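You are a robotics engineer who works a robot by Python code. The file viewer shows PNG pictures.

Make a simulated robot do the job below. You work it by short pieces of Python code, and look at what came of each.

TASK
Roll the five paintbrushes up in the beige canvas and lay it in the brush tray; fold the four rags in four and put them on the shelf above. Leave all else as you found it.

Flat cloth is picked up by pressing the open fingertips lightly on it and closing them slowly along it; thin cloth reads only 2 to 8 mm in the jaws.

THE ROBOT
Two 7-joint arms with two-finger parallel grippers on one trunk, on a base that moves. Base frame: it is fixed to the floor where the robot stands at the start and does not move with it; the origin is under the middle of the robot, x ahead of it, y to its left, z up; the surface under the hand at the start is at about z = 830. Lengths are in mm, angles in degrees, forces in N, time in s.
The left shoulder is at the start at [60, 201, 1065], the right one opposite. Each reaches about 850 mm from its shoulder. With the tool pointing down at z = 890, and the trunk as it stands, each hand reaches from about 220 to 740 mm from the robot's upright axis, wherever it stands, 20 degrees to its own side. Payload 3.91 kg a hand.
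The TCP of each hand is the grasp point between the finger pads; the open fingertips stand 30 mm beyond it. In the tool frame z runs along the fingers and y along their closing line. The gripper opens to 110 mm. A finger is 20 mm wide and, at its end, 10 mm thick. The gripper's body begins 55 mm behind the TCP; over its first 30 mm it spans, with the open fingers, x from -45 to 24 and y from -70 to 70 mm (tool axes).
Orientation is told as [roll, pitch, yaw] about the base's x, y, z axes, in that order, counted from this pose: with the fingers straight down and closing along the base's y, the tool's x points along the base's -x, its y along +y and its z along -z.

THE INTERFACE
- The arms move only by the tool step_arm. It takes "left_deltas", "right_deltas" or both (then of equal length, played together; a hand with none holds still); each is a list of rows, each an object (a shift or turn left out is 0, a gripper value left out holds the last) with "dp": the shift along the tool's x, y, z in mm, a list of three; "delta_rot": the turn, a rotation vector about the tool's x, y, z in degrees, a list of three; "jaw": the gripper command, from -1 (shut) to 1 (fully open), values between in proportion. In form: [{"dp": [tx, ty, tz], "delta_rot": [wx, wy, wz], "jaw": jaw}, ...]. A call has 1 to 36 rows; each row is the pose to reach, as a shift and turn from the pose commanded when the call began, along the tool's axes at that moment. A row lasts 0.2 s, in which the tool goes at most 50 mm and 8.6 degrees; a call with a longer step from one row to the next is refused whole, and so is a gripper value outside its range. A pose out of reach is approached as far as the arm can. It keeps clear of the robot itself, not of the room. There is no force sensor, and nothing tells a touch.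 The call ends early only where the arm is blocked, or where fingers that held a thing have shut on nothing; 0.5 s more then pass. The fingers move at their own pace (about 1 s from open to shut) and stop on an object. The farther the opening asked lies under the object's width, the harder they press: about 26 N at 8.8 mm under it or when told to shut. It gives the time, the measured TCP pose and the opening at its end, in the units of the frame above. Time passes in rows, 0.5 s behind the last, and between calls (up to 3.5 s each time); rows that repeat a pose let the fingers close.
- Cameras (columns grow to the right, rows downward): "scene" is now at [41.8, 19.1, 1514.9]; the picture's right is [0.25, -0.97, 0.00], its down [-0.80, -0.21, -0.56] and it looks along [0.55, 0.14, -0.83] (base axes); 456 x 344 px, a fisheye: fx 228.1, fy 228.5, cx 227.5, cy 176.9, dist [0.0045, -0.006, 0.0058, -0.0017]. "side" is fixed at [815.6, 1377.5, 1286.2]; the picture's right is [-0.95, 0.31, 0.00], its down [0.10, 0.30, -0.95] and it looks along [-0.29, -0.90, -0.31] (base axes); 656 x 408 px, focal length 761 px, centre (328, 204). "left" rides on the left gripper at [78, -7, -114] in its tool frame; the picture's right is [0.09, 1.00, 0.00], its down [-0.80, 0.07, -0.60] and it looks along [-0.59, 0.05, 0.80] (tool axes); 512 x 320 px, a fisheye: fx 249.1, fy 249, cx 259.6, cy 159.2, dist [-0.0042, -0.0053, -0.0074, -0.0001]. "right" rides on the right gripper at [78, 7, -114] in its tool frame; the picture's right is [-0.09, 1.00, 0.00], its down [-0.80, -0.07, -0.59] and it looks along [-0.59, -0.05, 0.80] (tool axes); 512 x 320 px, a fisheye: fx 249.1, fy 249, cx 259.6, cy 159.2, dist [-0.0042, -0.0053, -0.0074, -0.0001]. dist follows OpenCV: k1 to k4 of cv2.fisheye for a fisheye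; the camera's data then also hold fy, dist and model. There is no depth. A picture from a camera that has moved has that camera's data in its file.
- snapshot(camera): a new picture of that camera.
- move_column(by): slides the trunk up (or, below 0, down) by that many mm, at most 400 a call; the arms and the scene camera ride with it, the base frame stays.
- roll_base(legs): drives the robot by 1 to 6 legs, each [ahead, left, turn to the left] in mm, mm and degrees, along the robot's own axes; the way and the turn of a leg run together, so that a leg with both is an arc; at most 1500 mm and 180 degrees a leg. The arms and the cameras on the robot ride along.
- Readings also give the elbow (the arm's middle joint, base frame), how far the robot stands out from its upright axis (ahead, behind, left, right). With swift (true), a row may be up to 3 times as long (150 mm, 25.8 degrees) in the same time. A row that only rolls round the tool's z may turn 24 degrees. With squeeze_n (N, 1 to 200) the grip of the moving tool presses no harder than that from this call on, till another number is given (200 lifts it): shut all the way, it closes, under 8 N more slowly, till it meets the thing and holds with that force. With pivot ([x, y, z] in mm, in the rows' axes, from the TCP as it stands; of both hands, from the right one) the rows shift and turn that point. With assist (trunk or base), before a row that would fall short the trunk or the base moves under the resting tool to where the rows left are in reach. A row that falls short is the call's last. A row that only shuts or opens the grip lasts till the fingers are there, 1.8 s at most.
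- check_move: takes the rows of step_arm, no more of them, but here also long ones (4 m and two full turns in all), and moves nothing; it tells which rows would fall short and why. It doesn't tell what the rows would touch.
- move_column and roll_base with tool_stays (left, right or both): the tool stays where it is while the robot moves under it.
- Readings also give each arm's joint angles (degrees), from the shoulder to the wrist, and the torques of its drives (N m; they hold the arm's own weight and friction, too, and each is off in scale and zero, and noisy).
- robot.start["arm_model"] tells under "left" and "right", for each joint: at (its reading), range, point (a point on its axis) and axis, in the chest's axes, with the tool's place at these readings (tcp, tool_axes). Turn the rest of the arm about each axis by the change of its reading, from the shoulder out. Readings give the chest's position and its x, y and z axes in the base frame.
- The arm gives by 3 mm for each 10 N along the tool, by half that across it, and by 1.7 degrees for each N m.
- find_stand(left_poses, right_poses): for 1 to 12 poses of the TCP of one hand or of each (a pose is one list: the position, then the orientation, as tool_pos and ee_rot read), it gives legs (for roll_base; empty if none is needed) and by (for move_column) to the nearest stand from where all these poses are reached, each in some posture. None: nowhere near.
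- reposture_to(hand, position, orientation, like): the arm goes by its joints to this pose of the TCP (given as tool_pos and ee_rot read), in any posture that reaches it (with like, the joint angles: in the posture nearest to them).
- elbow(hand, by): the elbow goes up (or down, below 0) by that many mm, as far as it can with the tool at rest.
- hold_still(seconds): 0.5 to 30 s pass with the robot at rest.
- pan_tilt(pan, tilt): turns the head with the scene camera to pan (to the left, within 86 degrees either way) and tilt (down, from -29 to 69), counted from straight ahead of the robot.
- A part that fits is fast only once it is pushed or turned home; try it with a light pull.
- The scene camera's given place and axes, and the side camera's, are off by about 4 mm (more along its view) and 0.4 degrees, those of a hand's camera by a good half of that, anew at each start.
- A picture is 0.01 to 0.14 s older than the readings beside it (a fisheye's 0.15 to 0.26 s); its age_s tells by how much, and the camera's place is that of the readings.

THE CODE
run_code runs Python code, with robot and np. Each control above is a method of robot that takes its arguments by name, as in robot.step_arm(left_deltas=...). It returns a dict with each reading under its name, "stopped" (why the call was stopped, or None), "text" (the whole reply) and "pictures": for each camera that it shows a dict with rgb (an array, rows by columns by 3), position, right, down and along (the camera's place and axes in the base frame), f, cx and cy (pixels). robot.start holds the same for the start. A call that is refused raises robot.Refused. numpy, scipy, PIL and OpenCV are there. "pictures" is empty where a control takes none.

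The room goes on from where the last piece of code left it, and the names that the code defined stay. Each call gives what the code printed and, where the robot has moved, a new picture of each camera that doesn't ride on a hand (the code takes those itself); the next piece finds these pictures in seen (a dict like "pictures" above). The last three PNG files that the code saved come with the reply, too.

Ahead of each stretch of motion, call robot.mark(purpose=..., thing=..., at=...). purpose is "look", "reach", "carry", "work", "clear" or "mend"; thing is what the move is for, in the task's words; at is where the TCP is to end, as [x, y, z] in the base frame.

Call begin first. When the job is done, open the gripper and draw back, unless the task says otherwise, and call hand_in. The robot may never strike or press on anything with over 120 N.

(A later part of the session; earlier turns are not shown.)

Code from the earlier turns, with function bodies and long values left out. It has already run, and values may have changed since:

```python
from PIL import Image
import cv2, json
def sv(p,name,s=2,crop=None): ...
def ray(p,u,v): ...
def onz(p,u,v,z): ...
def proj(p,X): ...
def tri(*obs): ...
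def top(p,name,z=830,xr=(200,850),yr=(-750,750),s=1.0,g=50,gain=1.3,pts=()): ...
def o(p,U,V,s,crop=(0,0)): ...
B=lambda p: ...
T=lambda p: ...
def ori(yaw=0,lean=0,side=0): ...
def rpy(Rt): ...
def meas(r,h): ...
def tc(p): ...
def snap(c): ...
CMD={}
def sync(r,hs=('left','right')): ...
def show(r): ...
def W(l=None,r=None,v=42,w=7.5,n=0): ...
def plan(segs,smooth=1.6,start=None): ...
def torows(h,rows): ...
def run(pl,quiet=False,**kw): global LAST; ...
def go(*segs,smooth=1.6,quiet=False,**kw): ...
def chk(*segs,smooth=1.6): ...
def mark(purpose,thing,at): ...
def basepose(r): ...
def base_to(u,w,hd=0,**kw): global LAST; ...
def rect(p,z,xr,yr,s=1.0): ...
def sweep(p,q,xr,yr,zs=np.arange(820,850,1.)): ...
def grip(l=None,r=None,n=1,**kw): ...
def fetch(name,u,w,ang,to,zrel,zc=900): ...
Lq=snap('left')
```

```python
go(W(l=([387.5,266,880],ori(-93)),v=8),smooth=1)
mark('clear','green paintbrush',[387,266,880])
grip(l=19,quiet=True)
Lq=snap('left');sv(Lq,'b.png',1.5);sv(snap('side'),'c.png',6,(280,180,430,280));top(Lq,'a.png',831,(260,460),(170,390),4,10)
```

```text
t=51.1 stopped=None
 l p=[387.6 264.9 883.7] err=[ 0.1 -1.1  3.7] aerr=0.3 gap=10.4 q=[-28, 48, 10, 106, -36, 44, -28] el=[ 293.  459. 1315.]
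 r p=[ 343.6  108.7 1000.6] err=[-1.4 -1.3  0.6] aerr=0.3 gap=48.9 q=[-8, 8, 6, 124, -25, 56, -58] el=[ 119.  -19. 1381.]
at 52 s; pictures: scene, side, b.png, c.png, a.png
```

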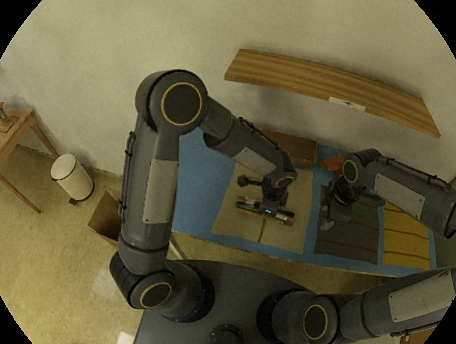

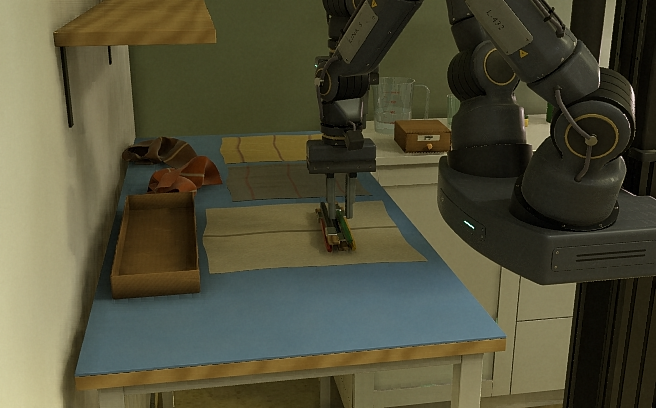

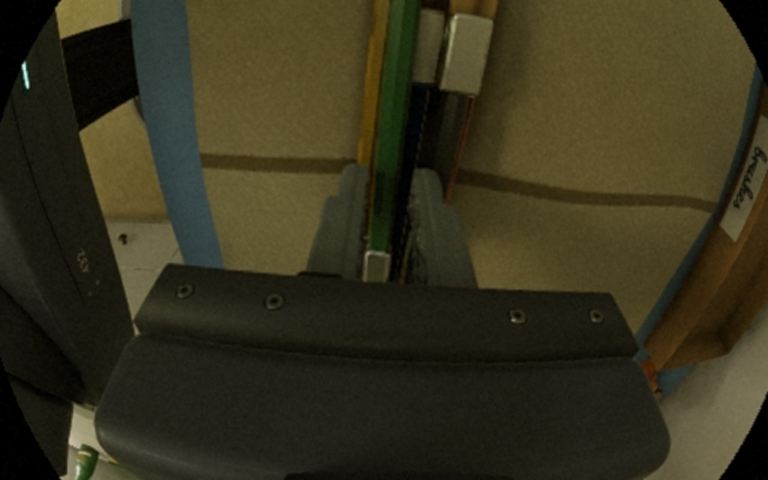

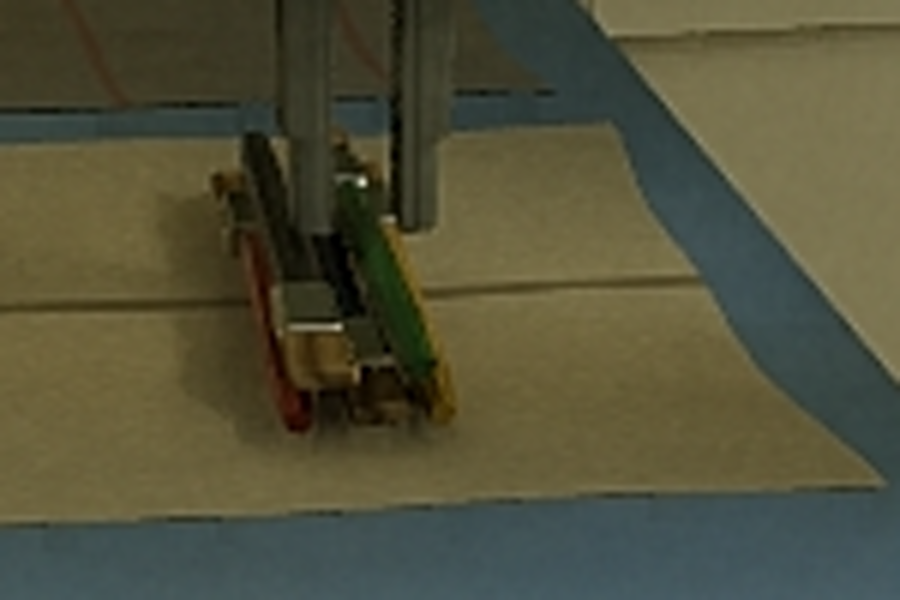

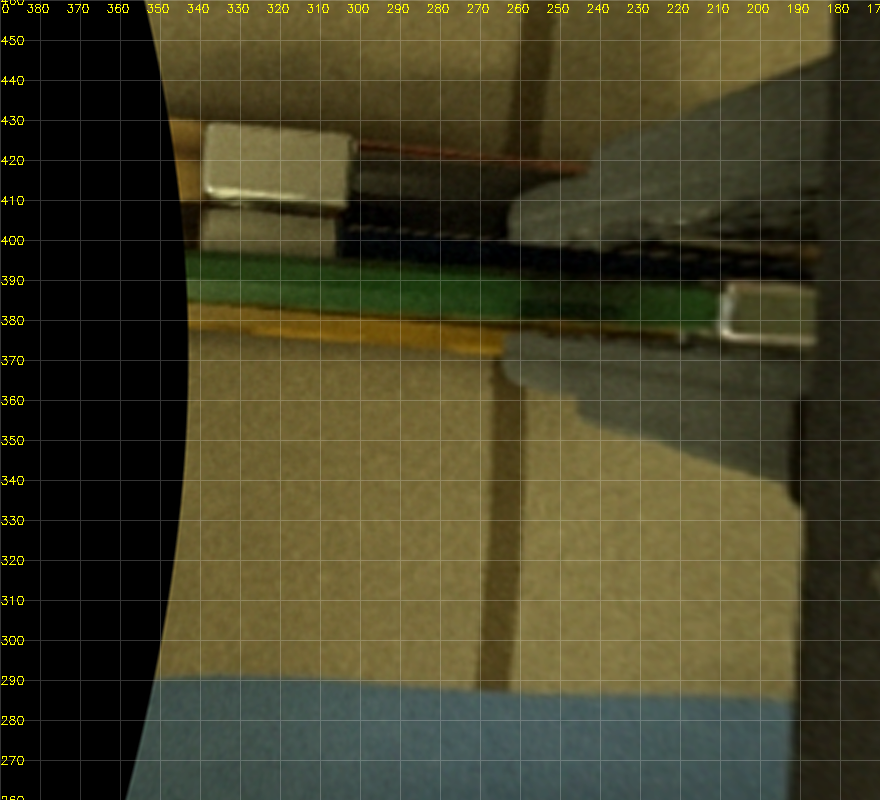

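```python
mark('reach','beige canvas',[313,392,885])
go(W(l=([387,266,910],),r=([335,125,965],),v=35),W(l=([313,392,905],ori(-91.5),40),r=([308,156,905],ori(88.5),40)),W(l=([313,392,882],),r=([308,156,882],),v=25))
def both(name,z=831,du=(-60,110),dw=80,s=4):
    ims=[]
    for h in('left','right'):
        p=CMD[h][0];c=snap(h);u0,w0=int(p[0]),int(p[1])
        ims.append(top(c,None,z,(u0+du[0],u0+du[1]),(w0-dw,w0+dw),s,20,pts=[p]))
    Image.fromarray(np.hstack(ims)).save(name)
def hands(name,s=1.4):
    sv(np.hstack([snap('left')['rgb'],snap('right')['rgb']]),name,s)
both('a.png');hands('b.png')
```

```text
t=54.0 stopped=None
 l p=[312.2 391.1 883.1] err=[-0.8 -0.9  1.1] aerr=0.3 gap=39.5 q=[-20, 32, 4, 132, -42, 32, -29] el=[ 236.  536. 1355.]
 r p=[306.8 154.8 882.5] err=[-1.2 -1.2  0.5] aerr=0.3 gap=40.0 q=[-16, 28, 0, 136, -43, 29, -31] el=[ 222.   29. 1361.]
at 57 s; pictures: scene, side, a.png, b.png
```

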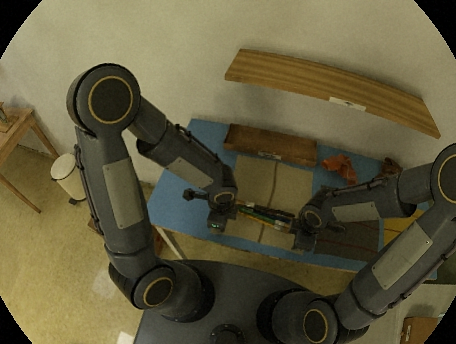

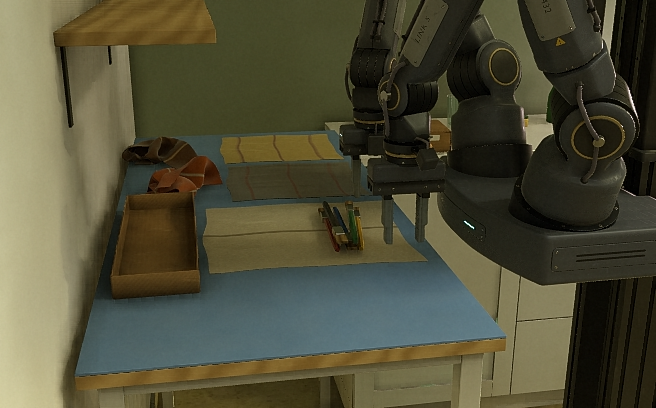

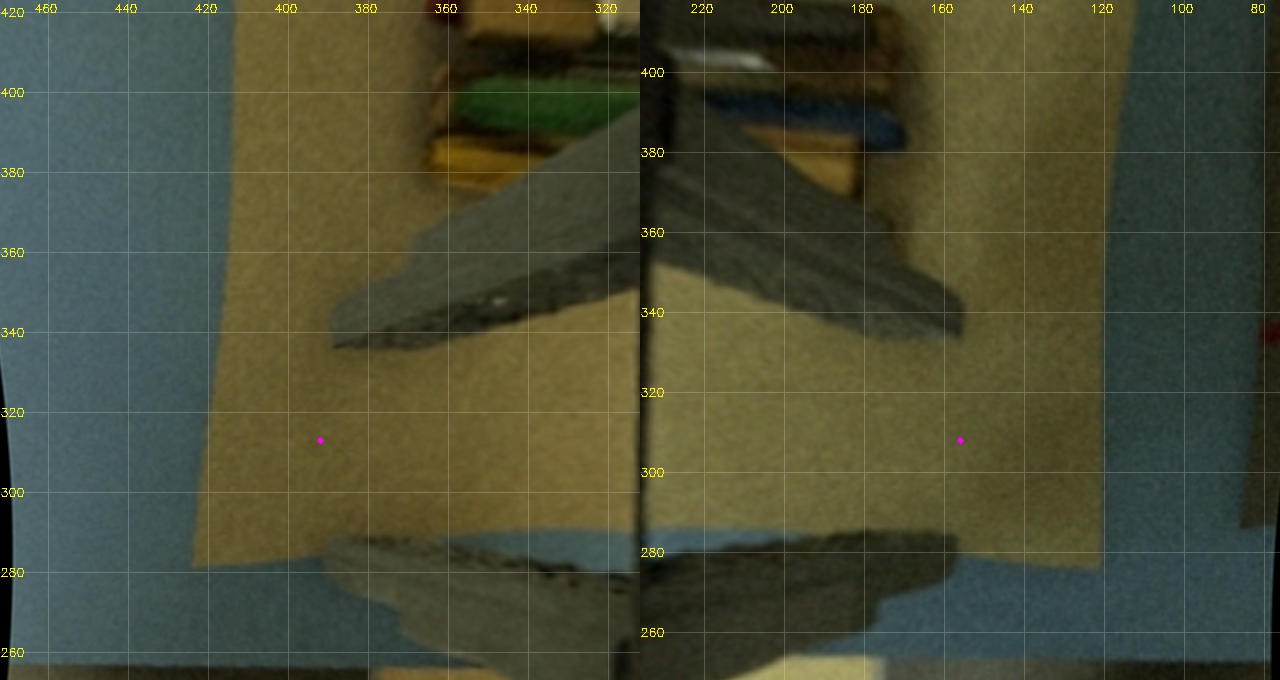

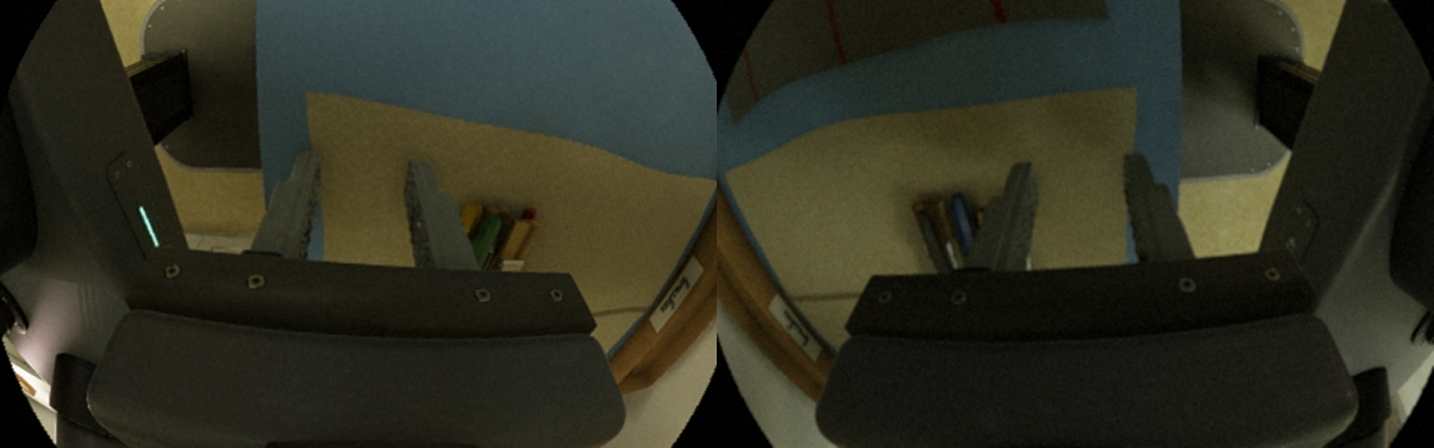

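```python
go(W(l=([313,389,859],),r=([308,155,859],),v=12))
sv(snap('side'),'c.png',6,(300,170,450,280))
```

```text
t=61.7 stopped=None
 l p=[312.2 388.1 861.2] err=[-0.8 -0.9  2.2] aerr=0.2 gap=39.5 q=[-22, 36, 1, 132, -46, 27, -25] el=[ 256.  517. 1345.]
 r p=[306.6 154.  861.3] err=[-1.4 -1.   2.3] aerr=0.3 gap=39.8 q=[-18, 32, -4, 136, -48, 24, -27] el=[ 244.   44. 1352.]
at 62 s; pictures: scene, side, c.png
```

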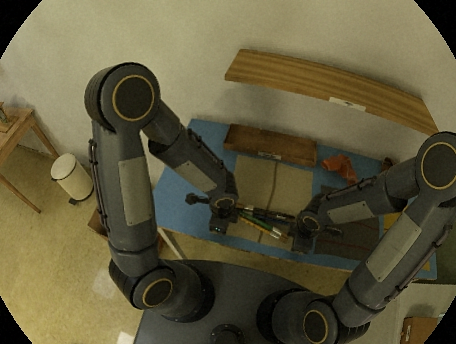

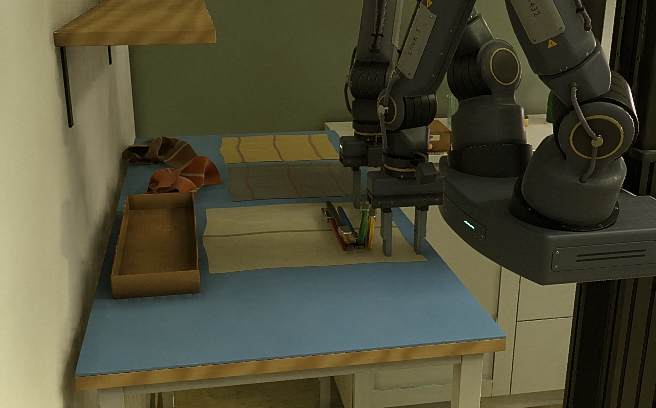

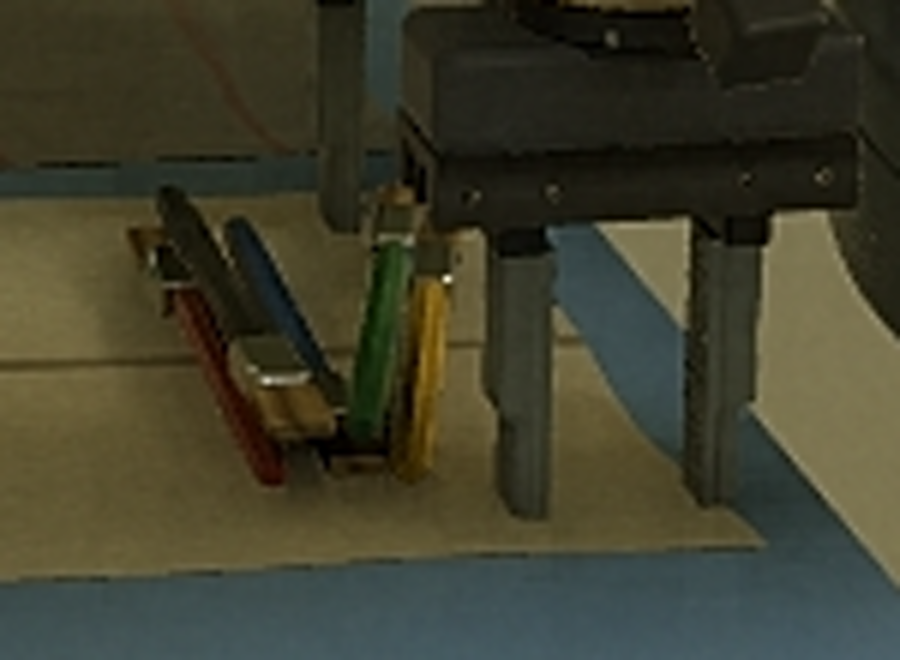

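```python
Sp=snap('scene');top(Sp,'a.png',836,(250,500),(90,450),3,20)
Dp=snap('side');top(Dp,'c.png',842,(250,500),(90,450),3,20)
hands('b.png')
```

```text
at 62 s; pictures: a.png, c.png, b.png
```

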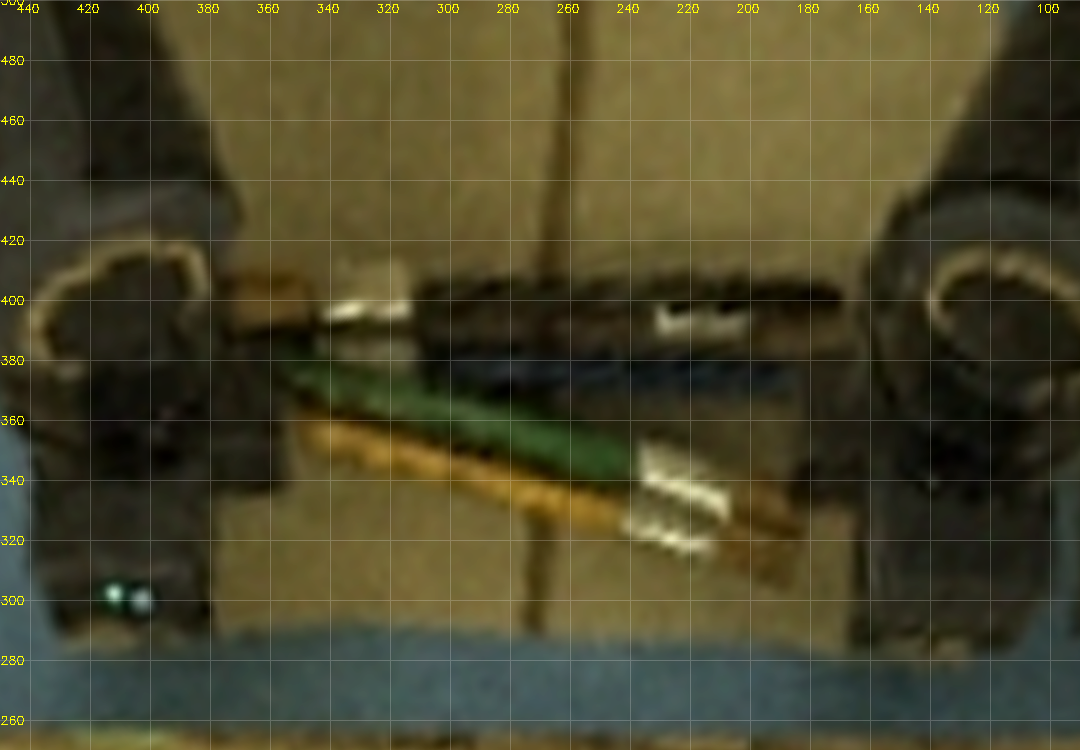

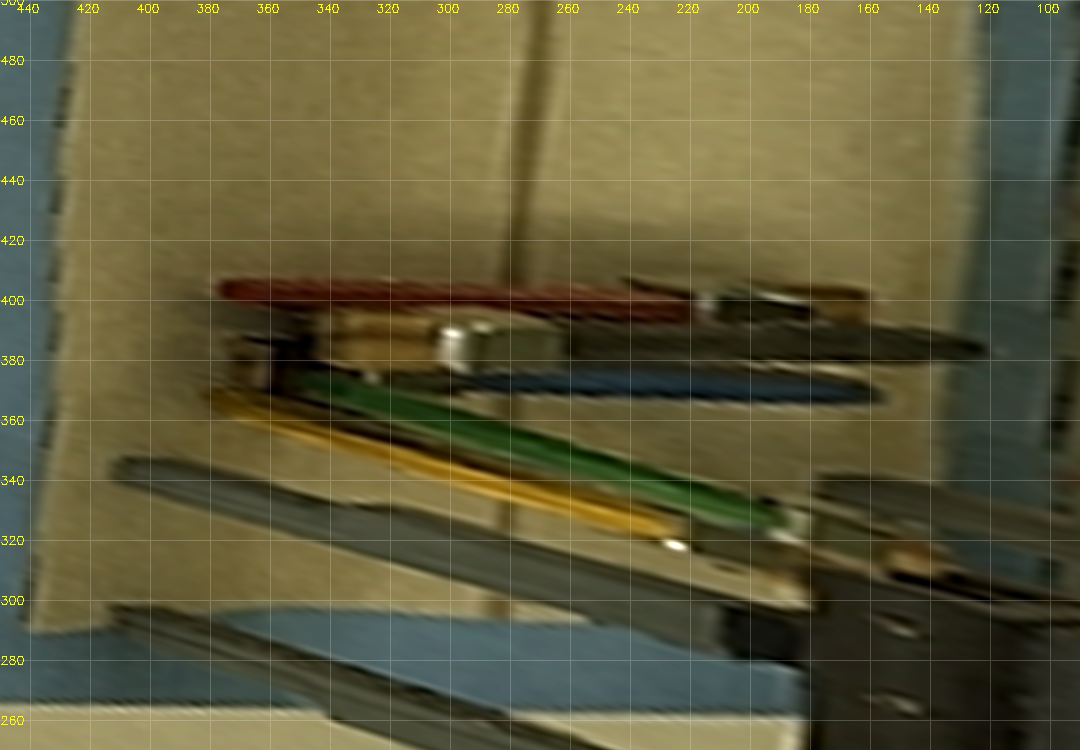

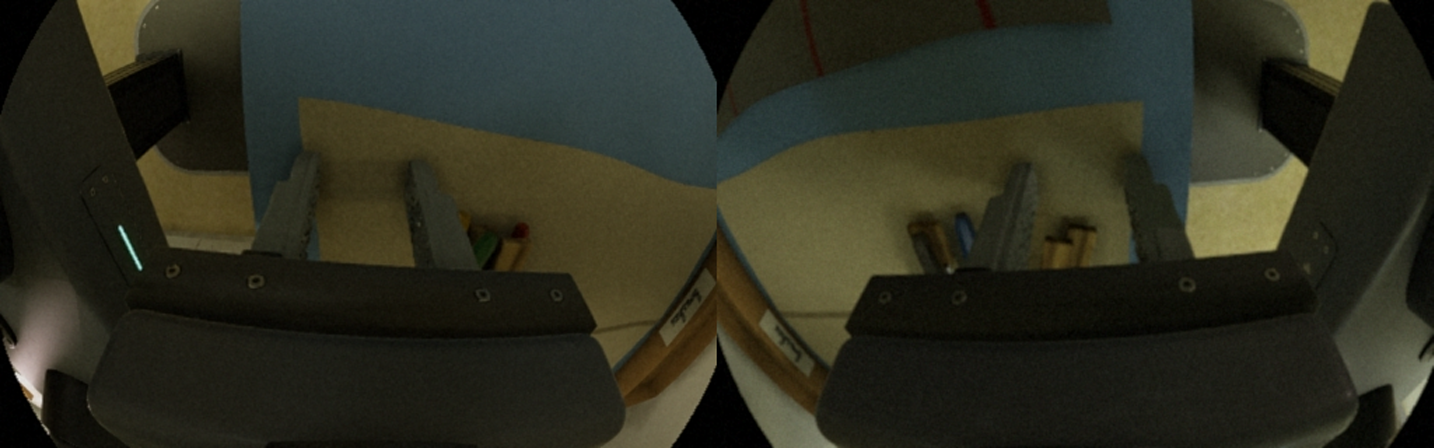

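```python
D2=snap('side')
df=np.abs(cv2.GaussianBlur(D2['rgb'].astype(np.float32),(3,3),0)-cv2.GaussianBlur(Dp['rgb'].astype(np.float32),(3,3),0)).max(-1)[195:260,310:380]
print('change',df.max(),(df>25).sum())
mark('mend','paintbrushes',[363,252,900])
s1=[W(r=([308,155,895],),v=20),W(r=([363,252,902],ori(86),110),v=35)]
chk(*s1)
go(*s1,smooth=1.2)
Rp=snap('right');top(Rp,'a.png',838,(280,460),(150,350),4,10);sv(snap('side'),'c.png',6,(300,170,450,280))
```

```text
change 4.125 0
7 rows: every row is in reach
t=63.6 stopped=None
 l p=[312.3 388.2 861.2] err=[-0.7 -0.8  2.2] aerr=0.2 gap=39.5 q=[-22, 36, 1, 132, -46, 27, -25] el=[ 256.  517. 1345.]
 r p=[361.3 251.2 902.1] err=[-1.7 -0.8  0.1] aerr=0.3 gap=110.0 q=[-24, 37, 7, 118, -34, 41, -26] el=[ 259.   77. 1346.]
at 64 s; pictures: scene, side, a.png, c.png
```

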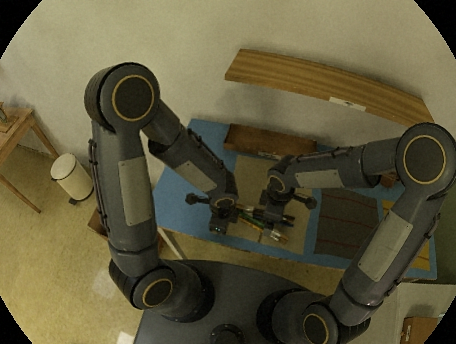

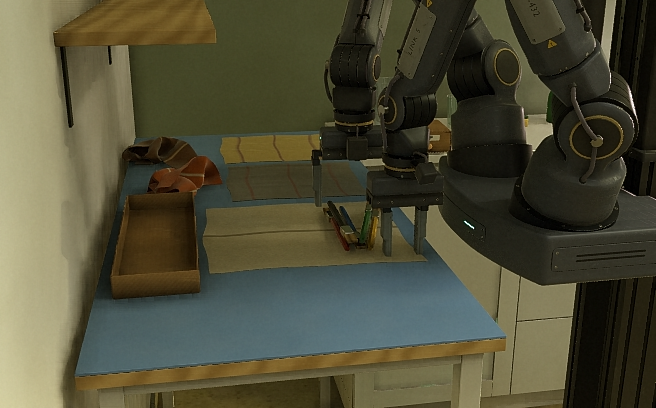

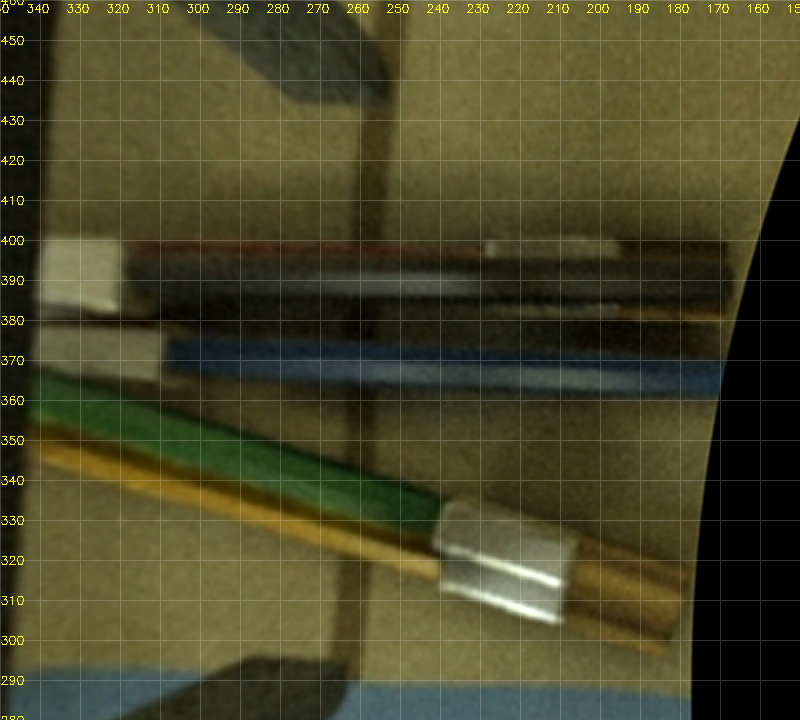

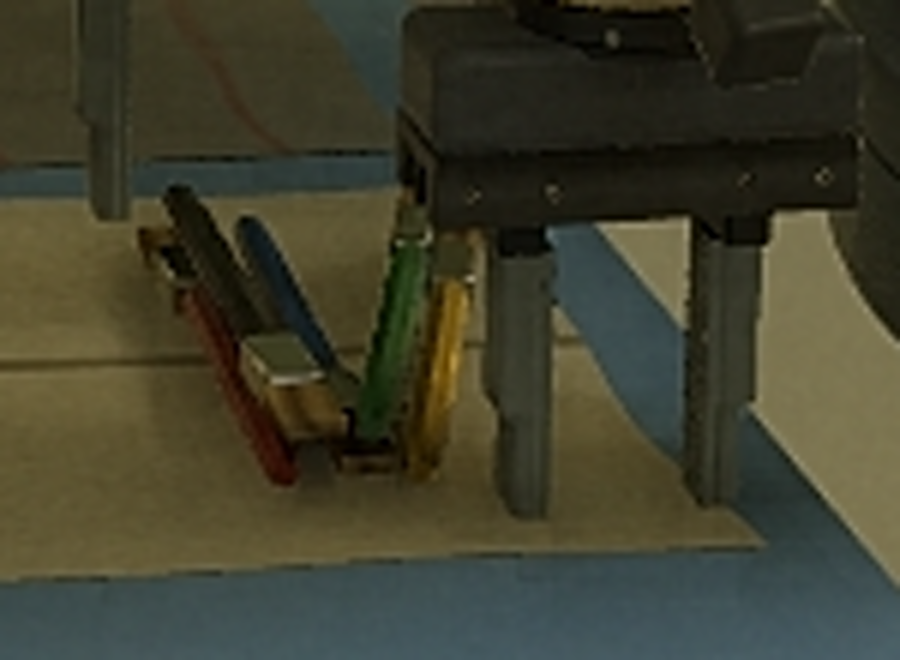

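```python
mark('mend','paintbrushes',[392,262,863])
go(W(r=([358,262,863],ori(86),110),v=22),smooth=1,quiet=True)
go(W(r=([392,262,863],ori(88.5),42),n=8),W(r=(None,None,0),n=1),smooth=0.6)
Rp=snap('right');top(Rp,'a.png',838,(300,480),(150,350),4,10);sv(snap('side'),'c.png',6,(300,170,450,280));sv(Rp,'b.png',1.5)
```

```text
t=71.9 stopped=None
 l p=[312.3 388.2 861.2] err=[-0.7 -0.8  2.2] aerr=0.2 gap=39.5 q=[-22, 36, 1, 132, -46, 27, -25] el=[ 256.  517. 1345.]
 r p=[390.8 261.1 863.8] err=[-1.2 -0.9  0.8] aerr=0.2 gap=39.0 q=[-23, 46, 5, 112, -37, 37, -28] el=[ 295.   98. 1318.]
at 73 s; pictures: scene, side, a.png, c.png, b.png
```

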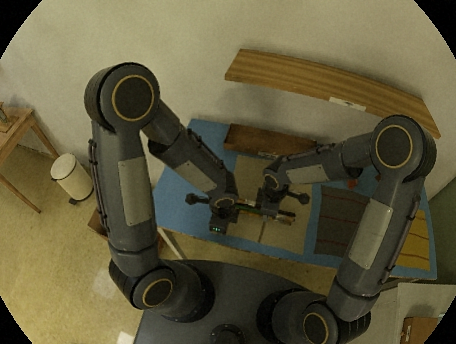

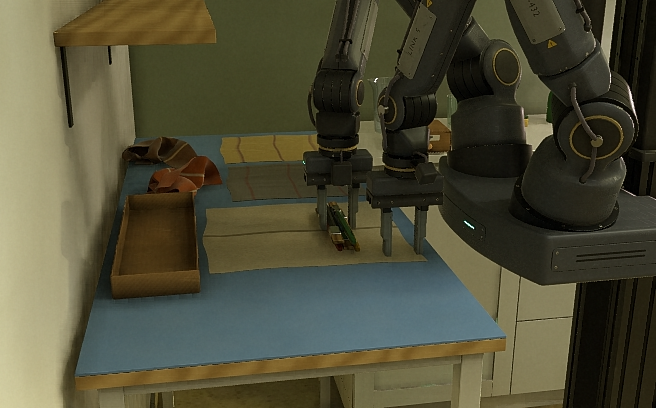

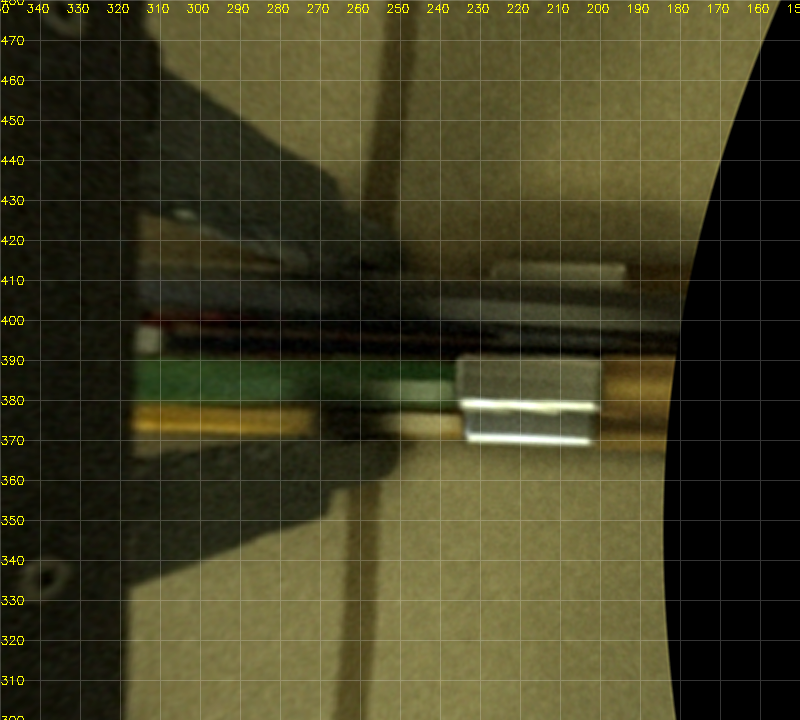

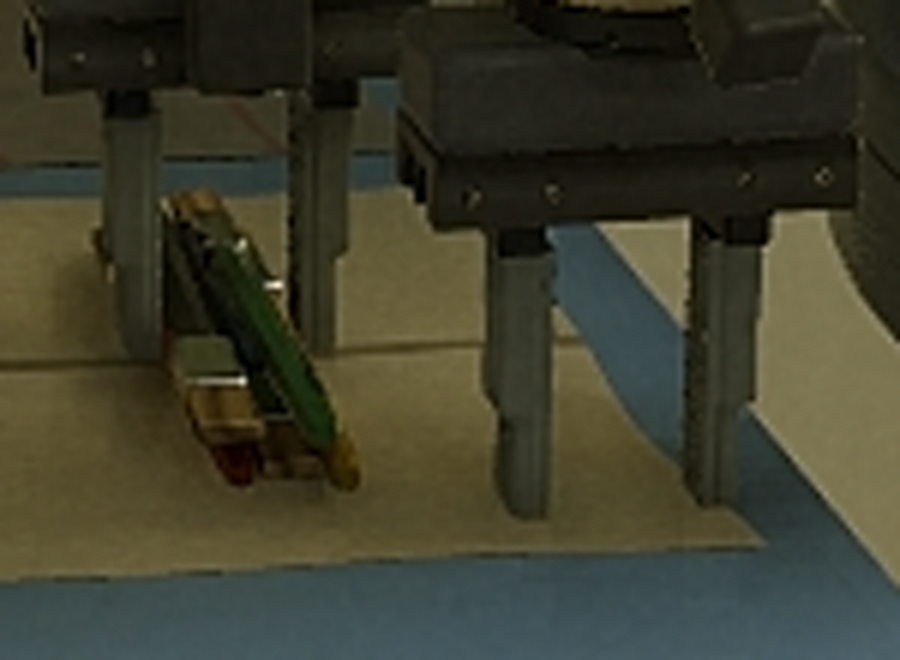

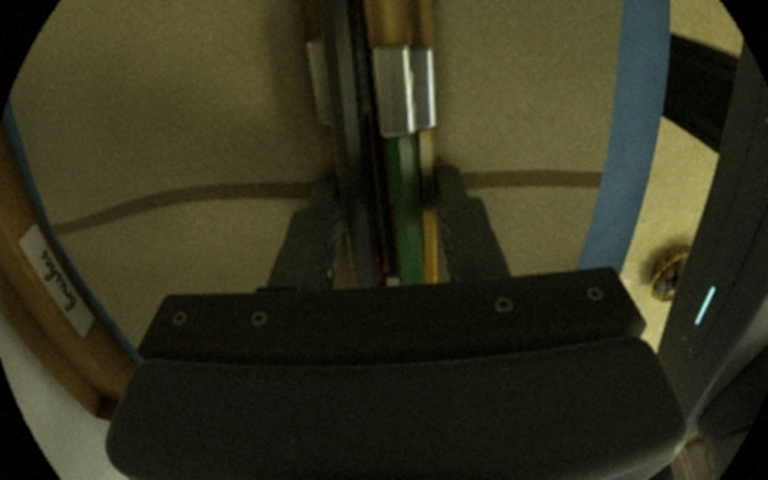

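```python
mark('mend','paintbrushes',[440,262,863])
go(W(r=([394,262,868],),v=10),W(r=([438,262,868],),v=22),W(r=([440,262,863],),v=10),smooth=1,quiet=True)
grip(r=52,quiet=True)
sv(snap('side'),'a.png',6,(280,170,450,280))
mark('reach','beige canvas',[308,155,859])
go(W(r=([440,262,905],),v=25),W(r=([308,155,897],ori(88.5),40)),W(r=([308,155,870],),v=25),W(r=([308,155,859],),v=10),smooth=1.3)
mark('work','beige canvas',[333,389,859])
def pinch(dl,dr,n=8,**kw):
    pl={}
    for h,d in(('left',dl),('right',dr)):
        if d is None: continue
        p,Rm,g=CMD[h];pl[h]=[(p+np.array(d,float)*max(0,i-1)/n,Rm,g*(1-min(i,n)/n)) for i in range(1,n+2)]+[(p+np.array(d,float),Rm,0)]
    return run(pl,**kw)
pinch([18,0,0],[18,0,0])
hands('b.png');sv(snap('side'),'c.png',6,(280,170,450,280))
```

```text
t=78.7 stopped=None
 l p=[312.3 388.1 861.2] err=[-0.7 -0.9  2.2] aerr=0.3 gap=39.5 q=[-22, 36, 1, 132, -46, 27, -25] el=[ 256.  517. 1345.]
 r p=[306.2 154.1 861.2] err=[-1.8 -0.9  2.2] aerr=0.1 gap=39.8 q=[-17, 32, -2, 136, -49, 24, -27] el=[ 245.   40. 1351.]
t=81.1 stopped=None
 l p=[329.7 388.3 861.2] err=[-1.3 -0.7  2.2] aerr=0.2 gap=2.1 q=[-19, 37, 2, 129, -45, 29, -28] el=[ 262.  523. 1340.]
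 r p=[324.1 153.8 861.3] err=[-1.9 -1.2  2.3] aerr=0.3 gap=2.1 q=[-14, 33, -1, 133, -47, 27, -30] el=[ 251.   36. 1346.]
at 81 s; pictures: scene, side, a.png, b.png, c.png
```

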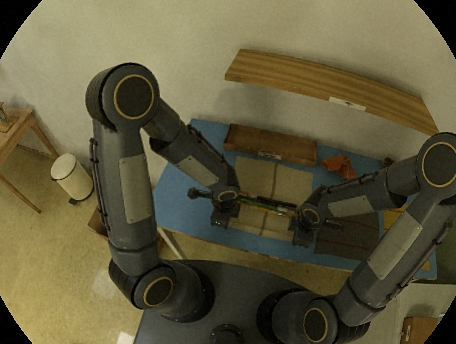

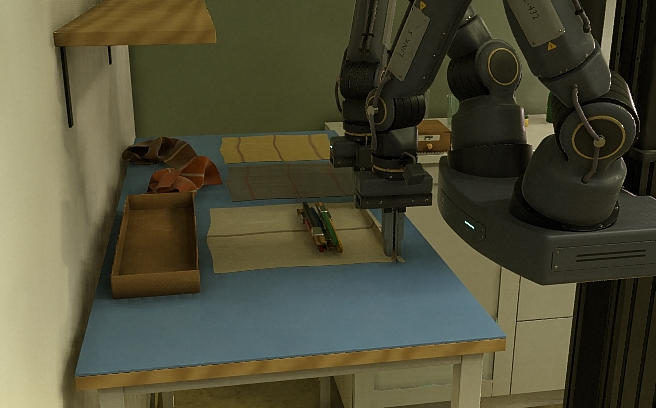

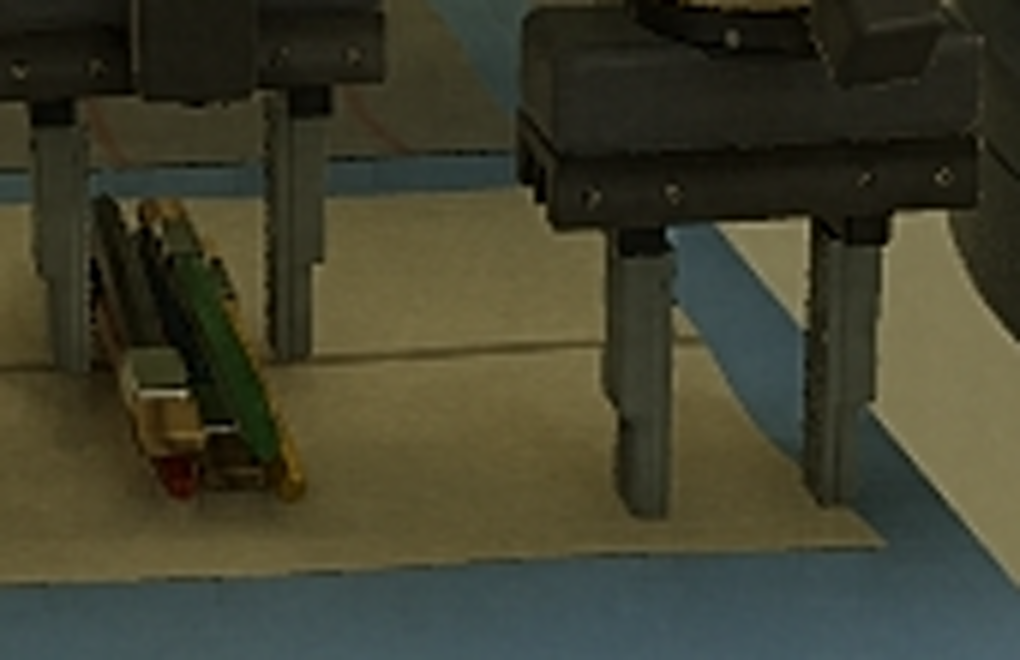

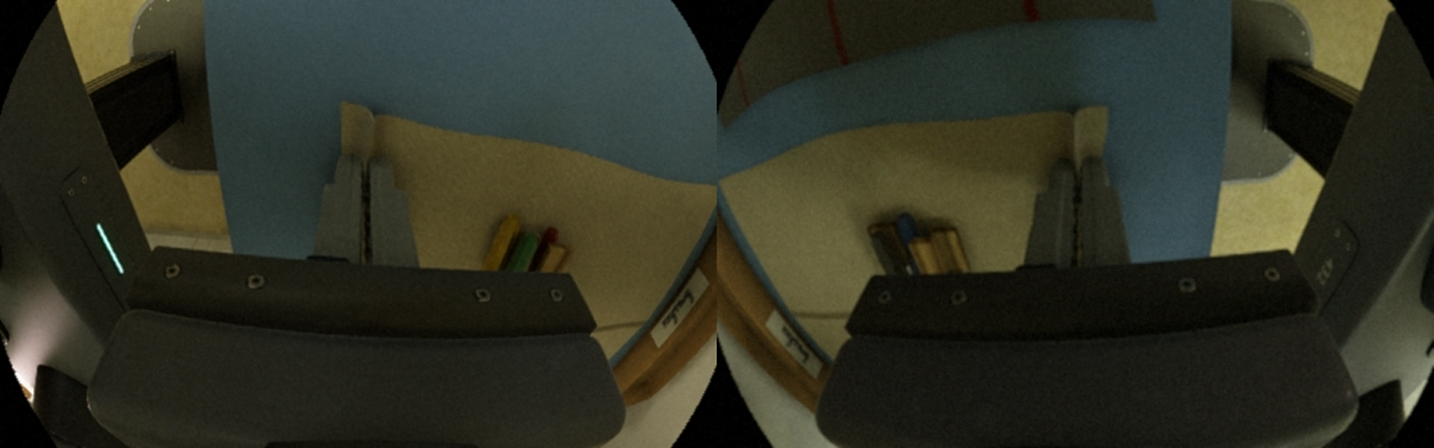

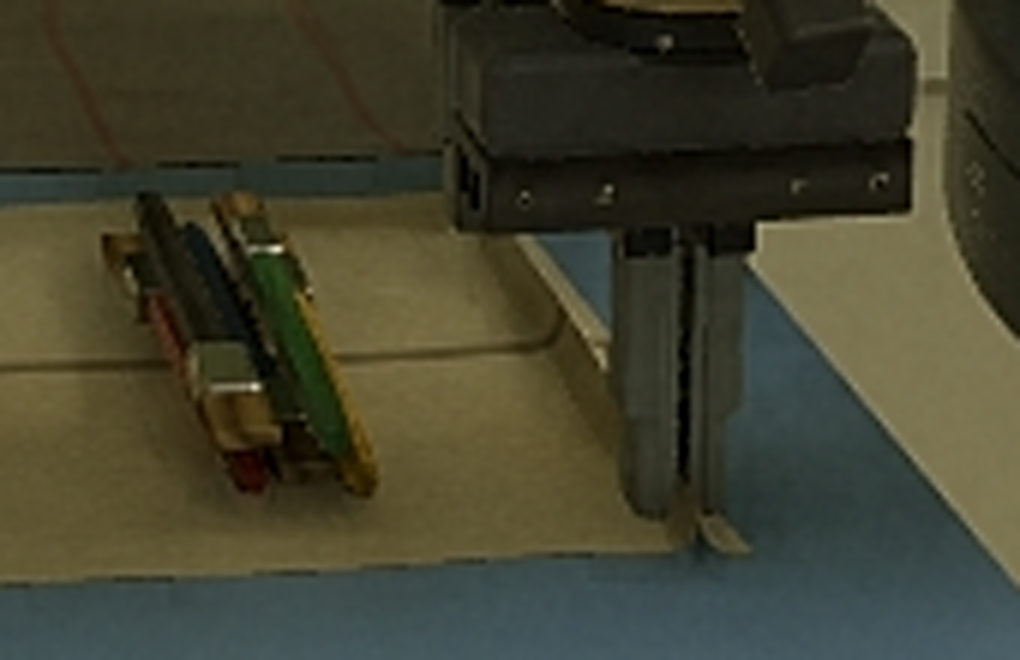

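```python
def at(tip,Rm,g=None,d=30): return (np.array(tip,float)-d*Rm[:,2],Rm,g)
YL,YR=-91.5,88.5
def WW(u,z,lean,g=None,wl=389,wr=155,du=-4,d=30,**kw):
    return W(l=at([u,wl,z],ori(YL,lean),g,d),r=at([u+du,wr,z],ori(YR,lean),g,d),**kw)
s1=[WW(340,855,0,v=18),WW(370,880,6,v=22),WW(415,886,16,v=22),WW(447,868,26,v=18),WW(458,843,30,v=14)]
chk(*s1)
mark('work','beige canvas',[473,389,869])
go(*s1,smooth=1.4)
hands('b.png');sv(snap('side'),'c.png',6,(260,170,430,280));top(snap('scene'),'a.png',840,(300,640),(80,460),2.5,20)
```

```text
12 rows: every row is in reach
t=84.0 stopped=None
 l p=[472.1 388.1 870.4] err=[-0.9 -0.9  1.4] aerr=0.2 gap=2.1 q=[-4, 60, 12, 76, -21, 80, -63] el=[ 362.  534. 1229.]
 r p=[467.6 153.9 869.8] err=[-1.4 -1.1  0.8] aerr=0.2 gap=1.8 q=[0, 57, 10, 79, -21, 79, -64] el=[ 355.   28. 1239.]
at 87 s; pictures: scene, side, b.png, c.png, a.png
```

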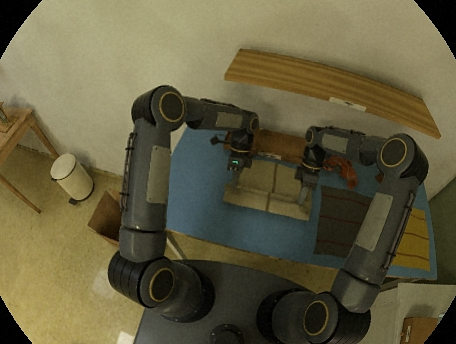

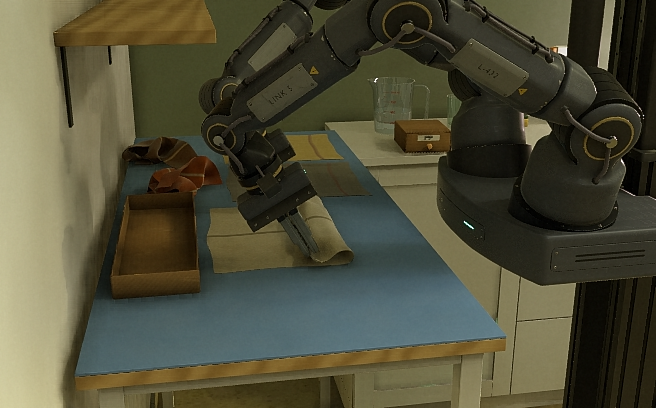

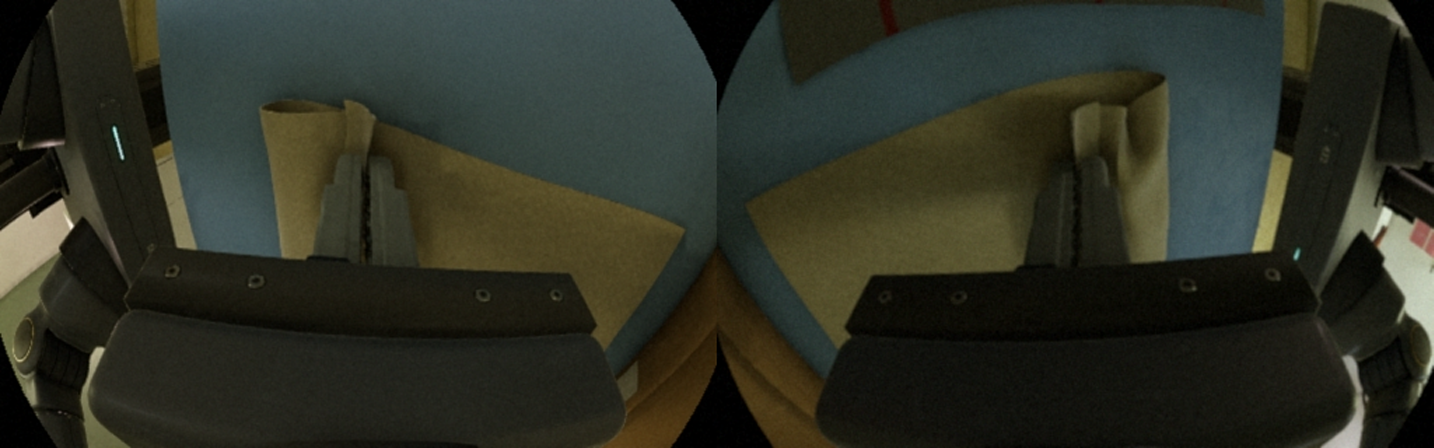

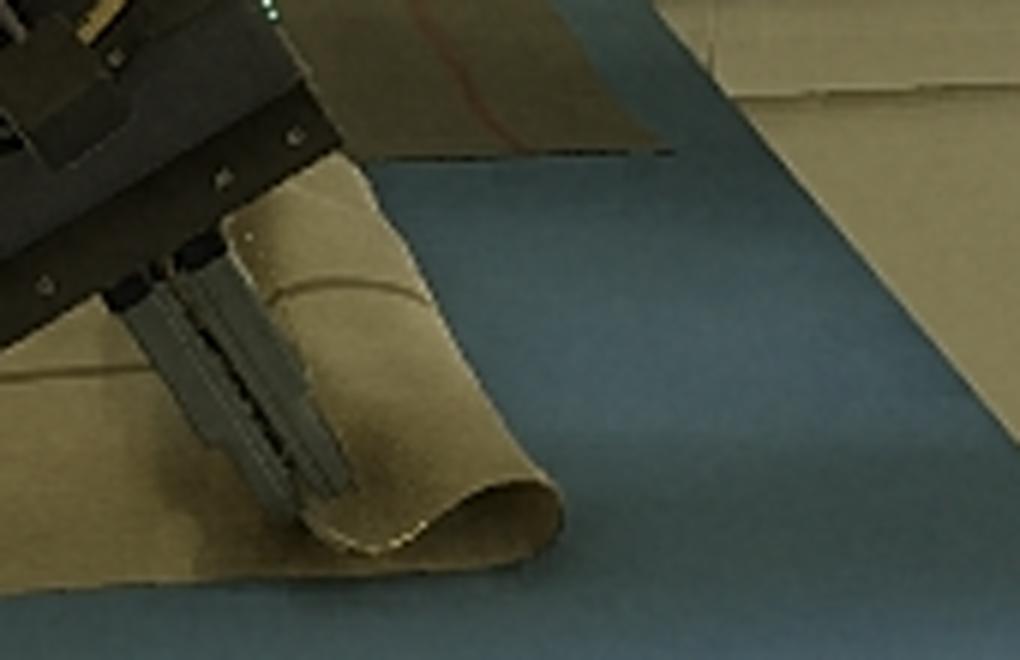

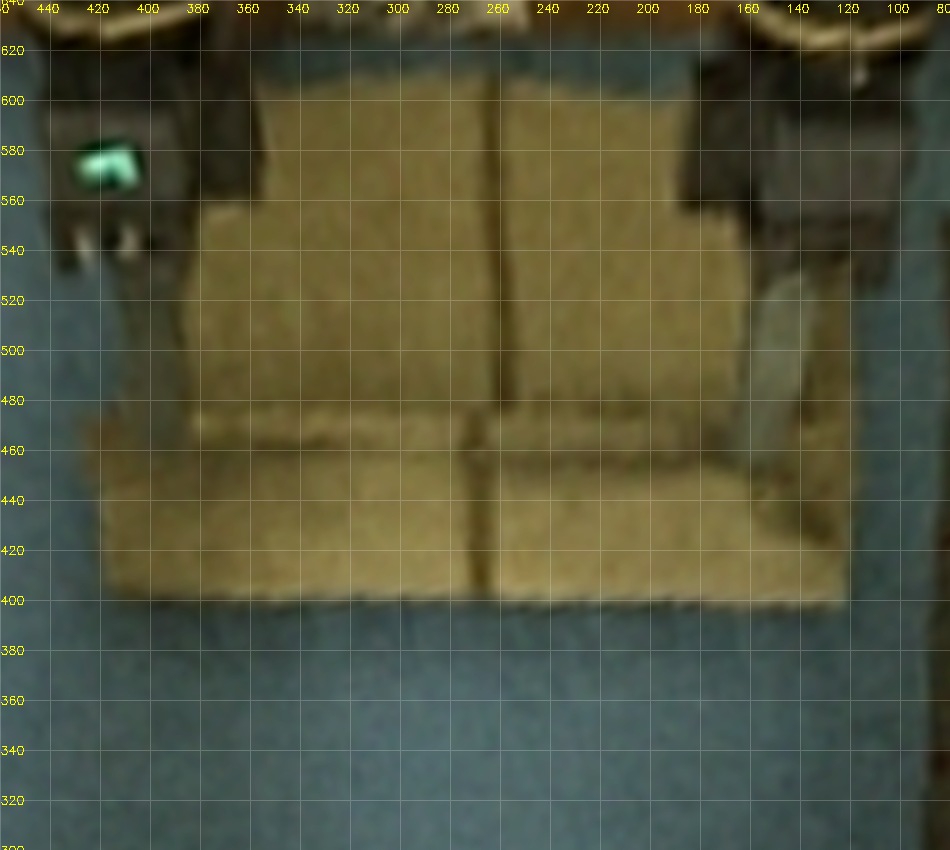

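```python
WL,WR=333,207
YL,YR=-90.5,89.5
mark('clear','beige canvas',[480,389,900])
grip(l=26,r=26,quiet=True)
s1=[WW(476,876,28,40,v=22),WW(440,890,5,70,wl=345,wr=195,du=-1,v=35),WW(420,878,-10,78,wl=WL,wr=WR,du=-1,v=30)]
chk(*s1,WW(421,840,-10,78,wl=WL,wr=WR,du=-1),WW(440,860,65,78,wl=WL,wr=WR,du=-1))
mark('reach','beige canvas',[415,333,908])
go(*s1,smooth=1.3)
def views(u0=330,u1=640):
    hands('b.png');sv(snap('side'),'c.png',5,(220,160,430,285));top(snap('scene'),'a.png',840,(u0,u1),(80,460),2.2,20)
views()
```

```text
20 rows: left hand would fall short: row 20 (row 20: joint 6 at its end (1 is at the shoulder); short by 3.0 mm and 5.0 degrees; no clear posture reaches the last pose from here; it does with the base 100.0 mm ahead and 0.0 to the left; it does with the tool turned by [3.0, -11.0, -10.0] degrees about the base axes; with assist the robot looks for a place from which the rows are in reach)
right hand would fall short: row 20 (row 20: joint 6 at its end (1 is at the shoulder); short by 2.0 mm and 3.0 degrees; no clear posture reaches the last pose from here; it does with the base 100.0 mm ahead and 0.0 to the left; it does with the tool turned by [-2.0, -15.0, 0.0] degrees about the base axes; with assist the robot looks for a place from which the rows are in reach)
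t=90.6 stopped=None
 l p=[414.4 332.3 908.1] err=[-0.4 -0.7  0.6] aerr=0.2 gap=76.7 q=[-26, 38, 3, 115, -44, 36, -25] el=[ 256.  498. 1346.]
 r p=[413.  205.8 908.1] err=[-0.8 -1.2  0.6] aerr=0.2 gap=76.4 q=[-21, 34, 1, 119, -45, 34, -29] el=[ 246.   57. 1352.]
at 91 s; pictures: scene, side, b.png, c.png, a.png
```

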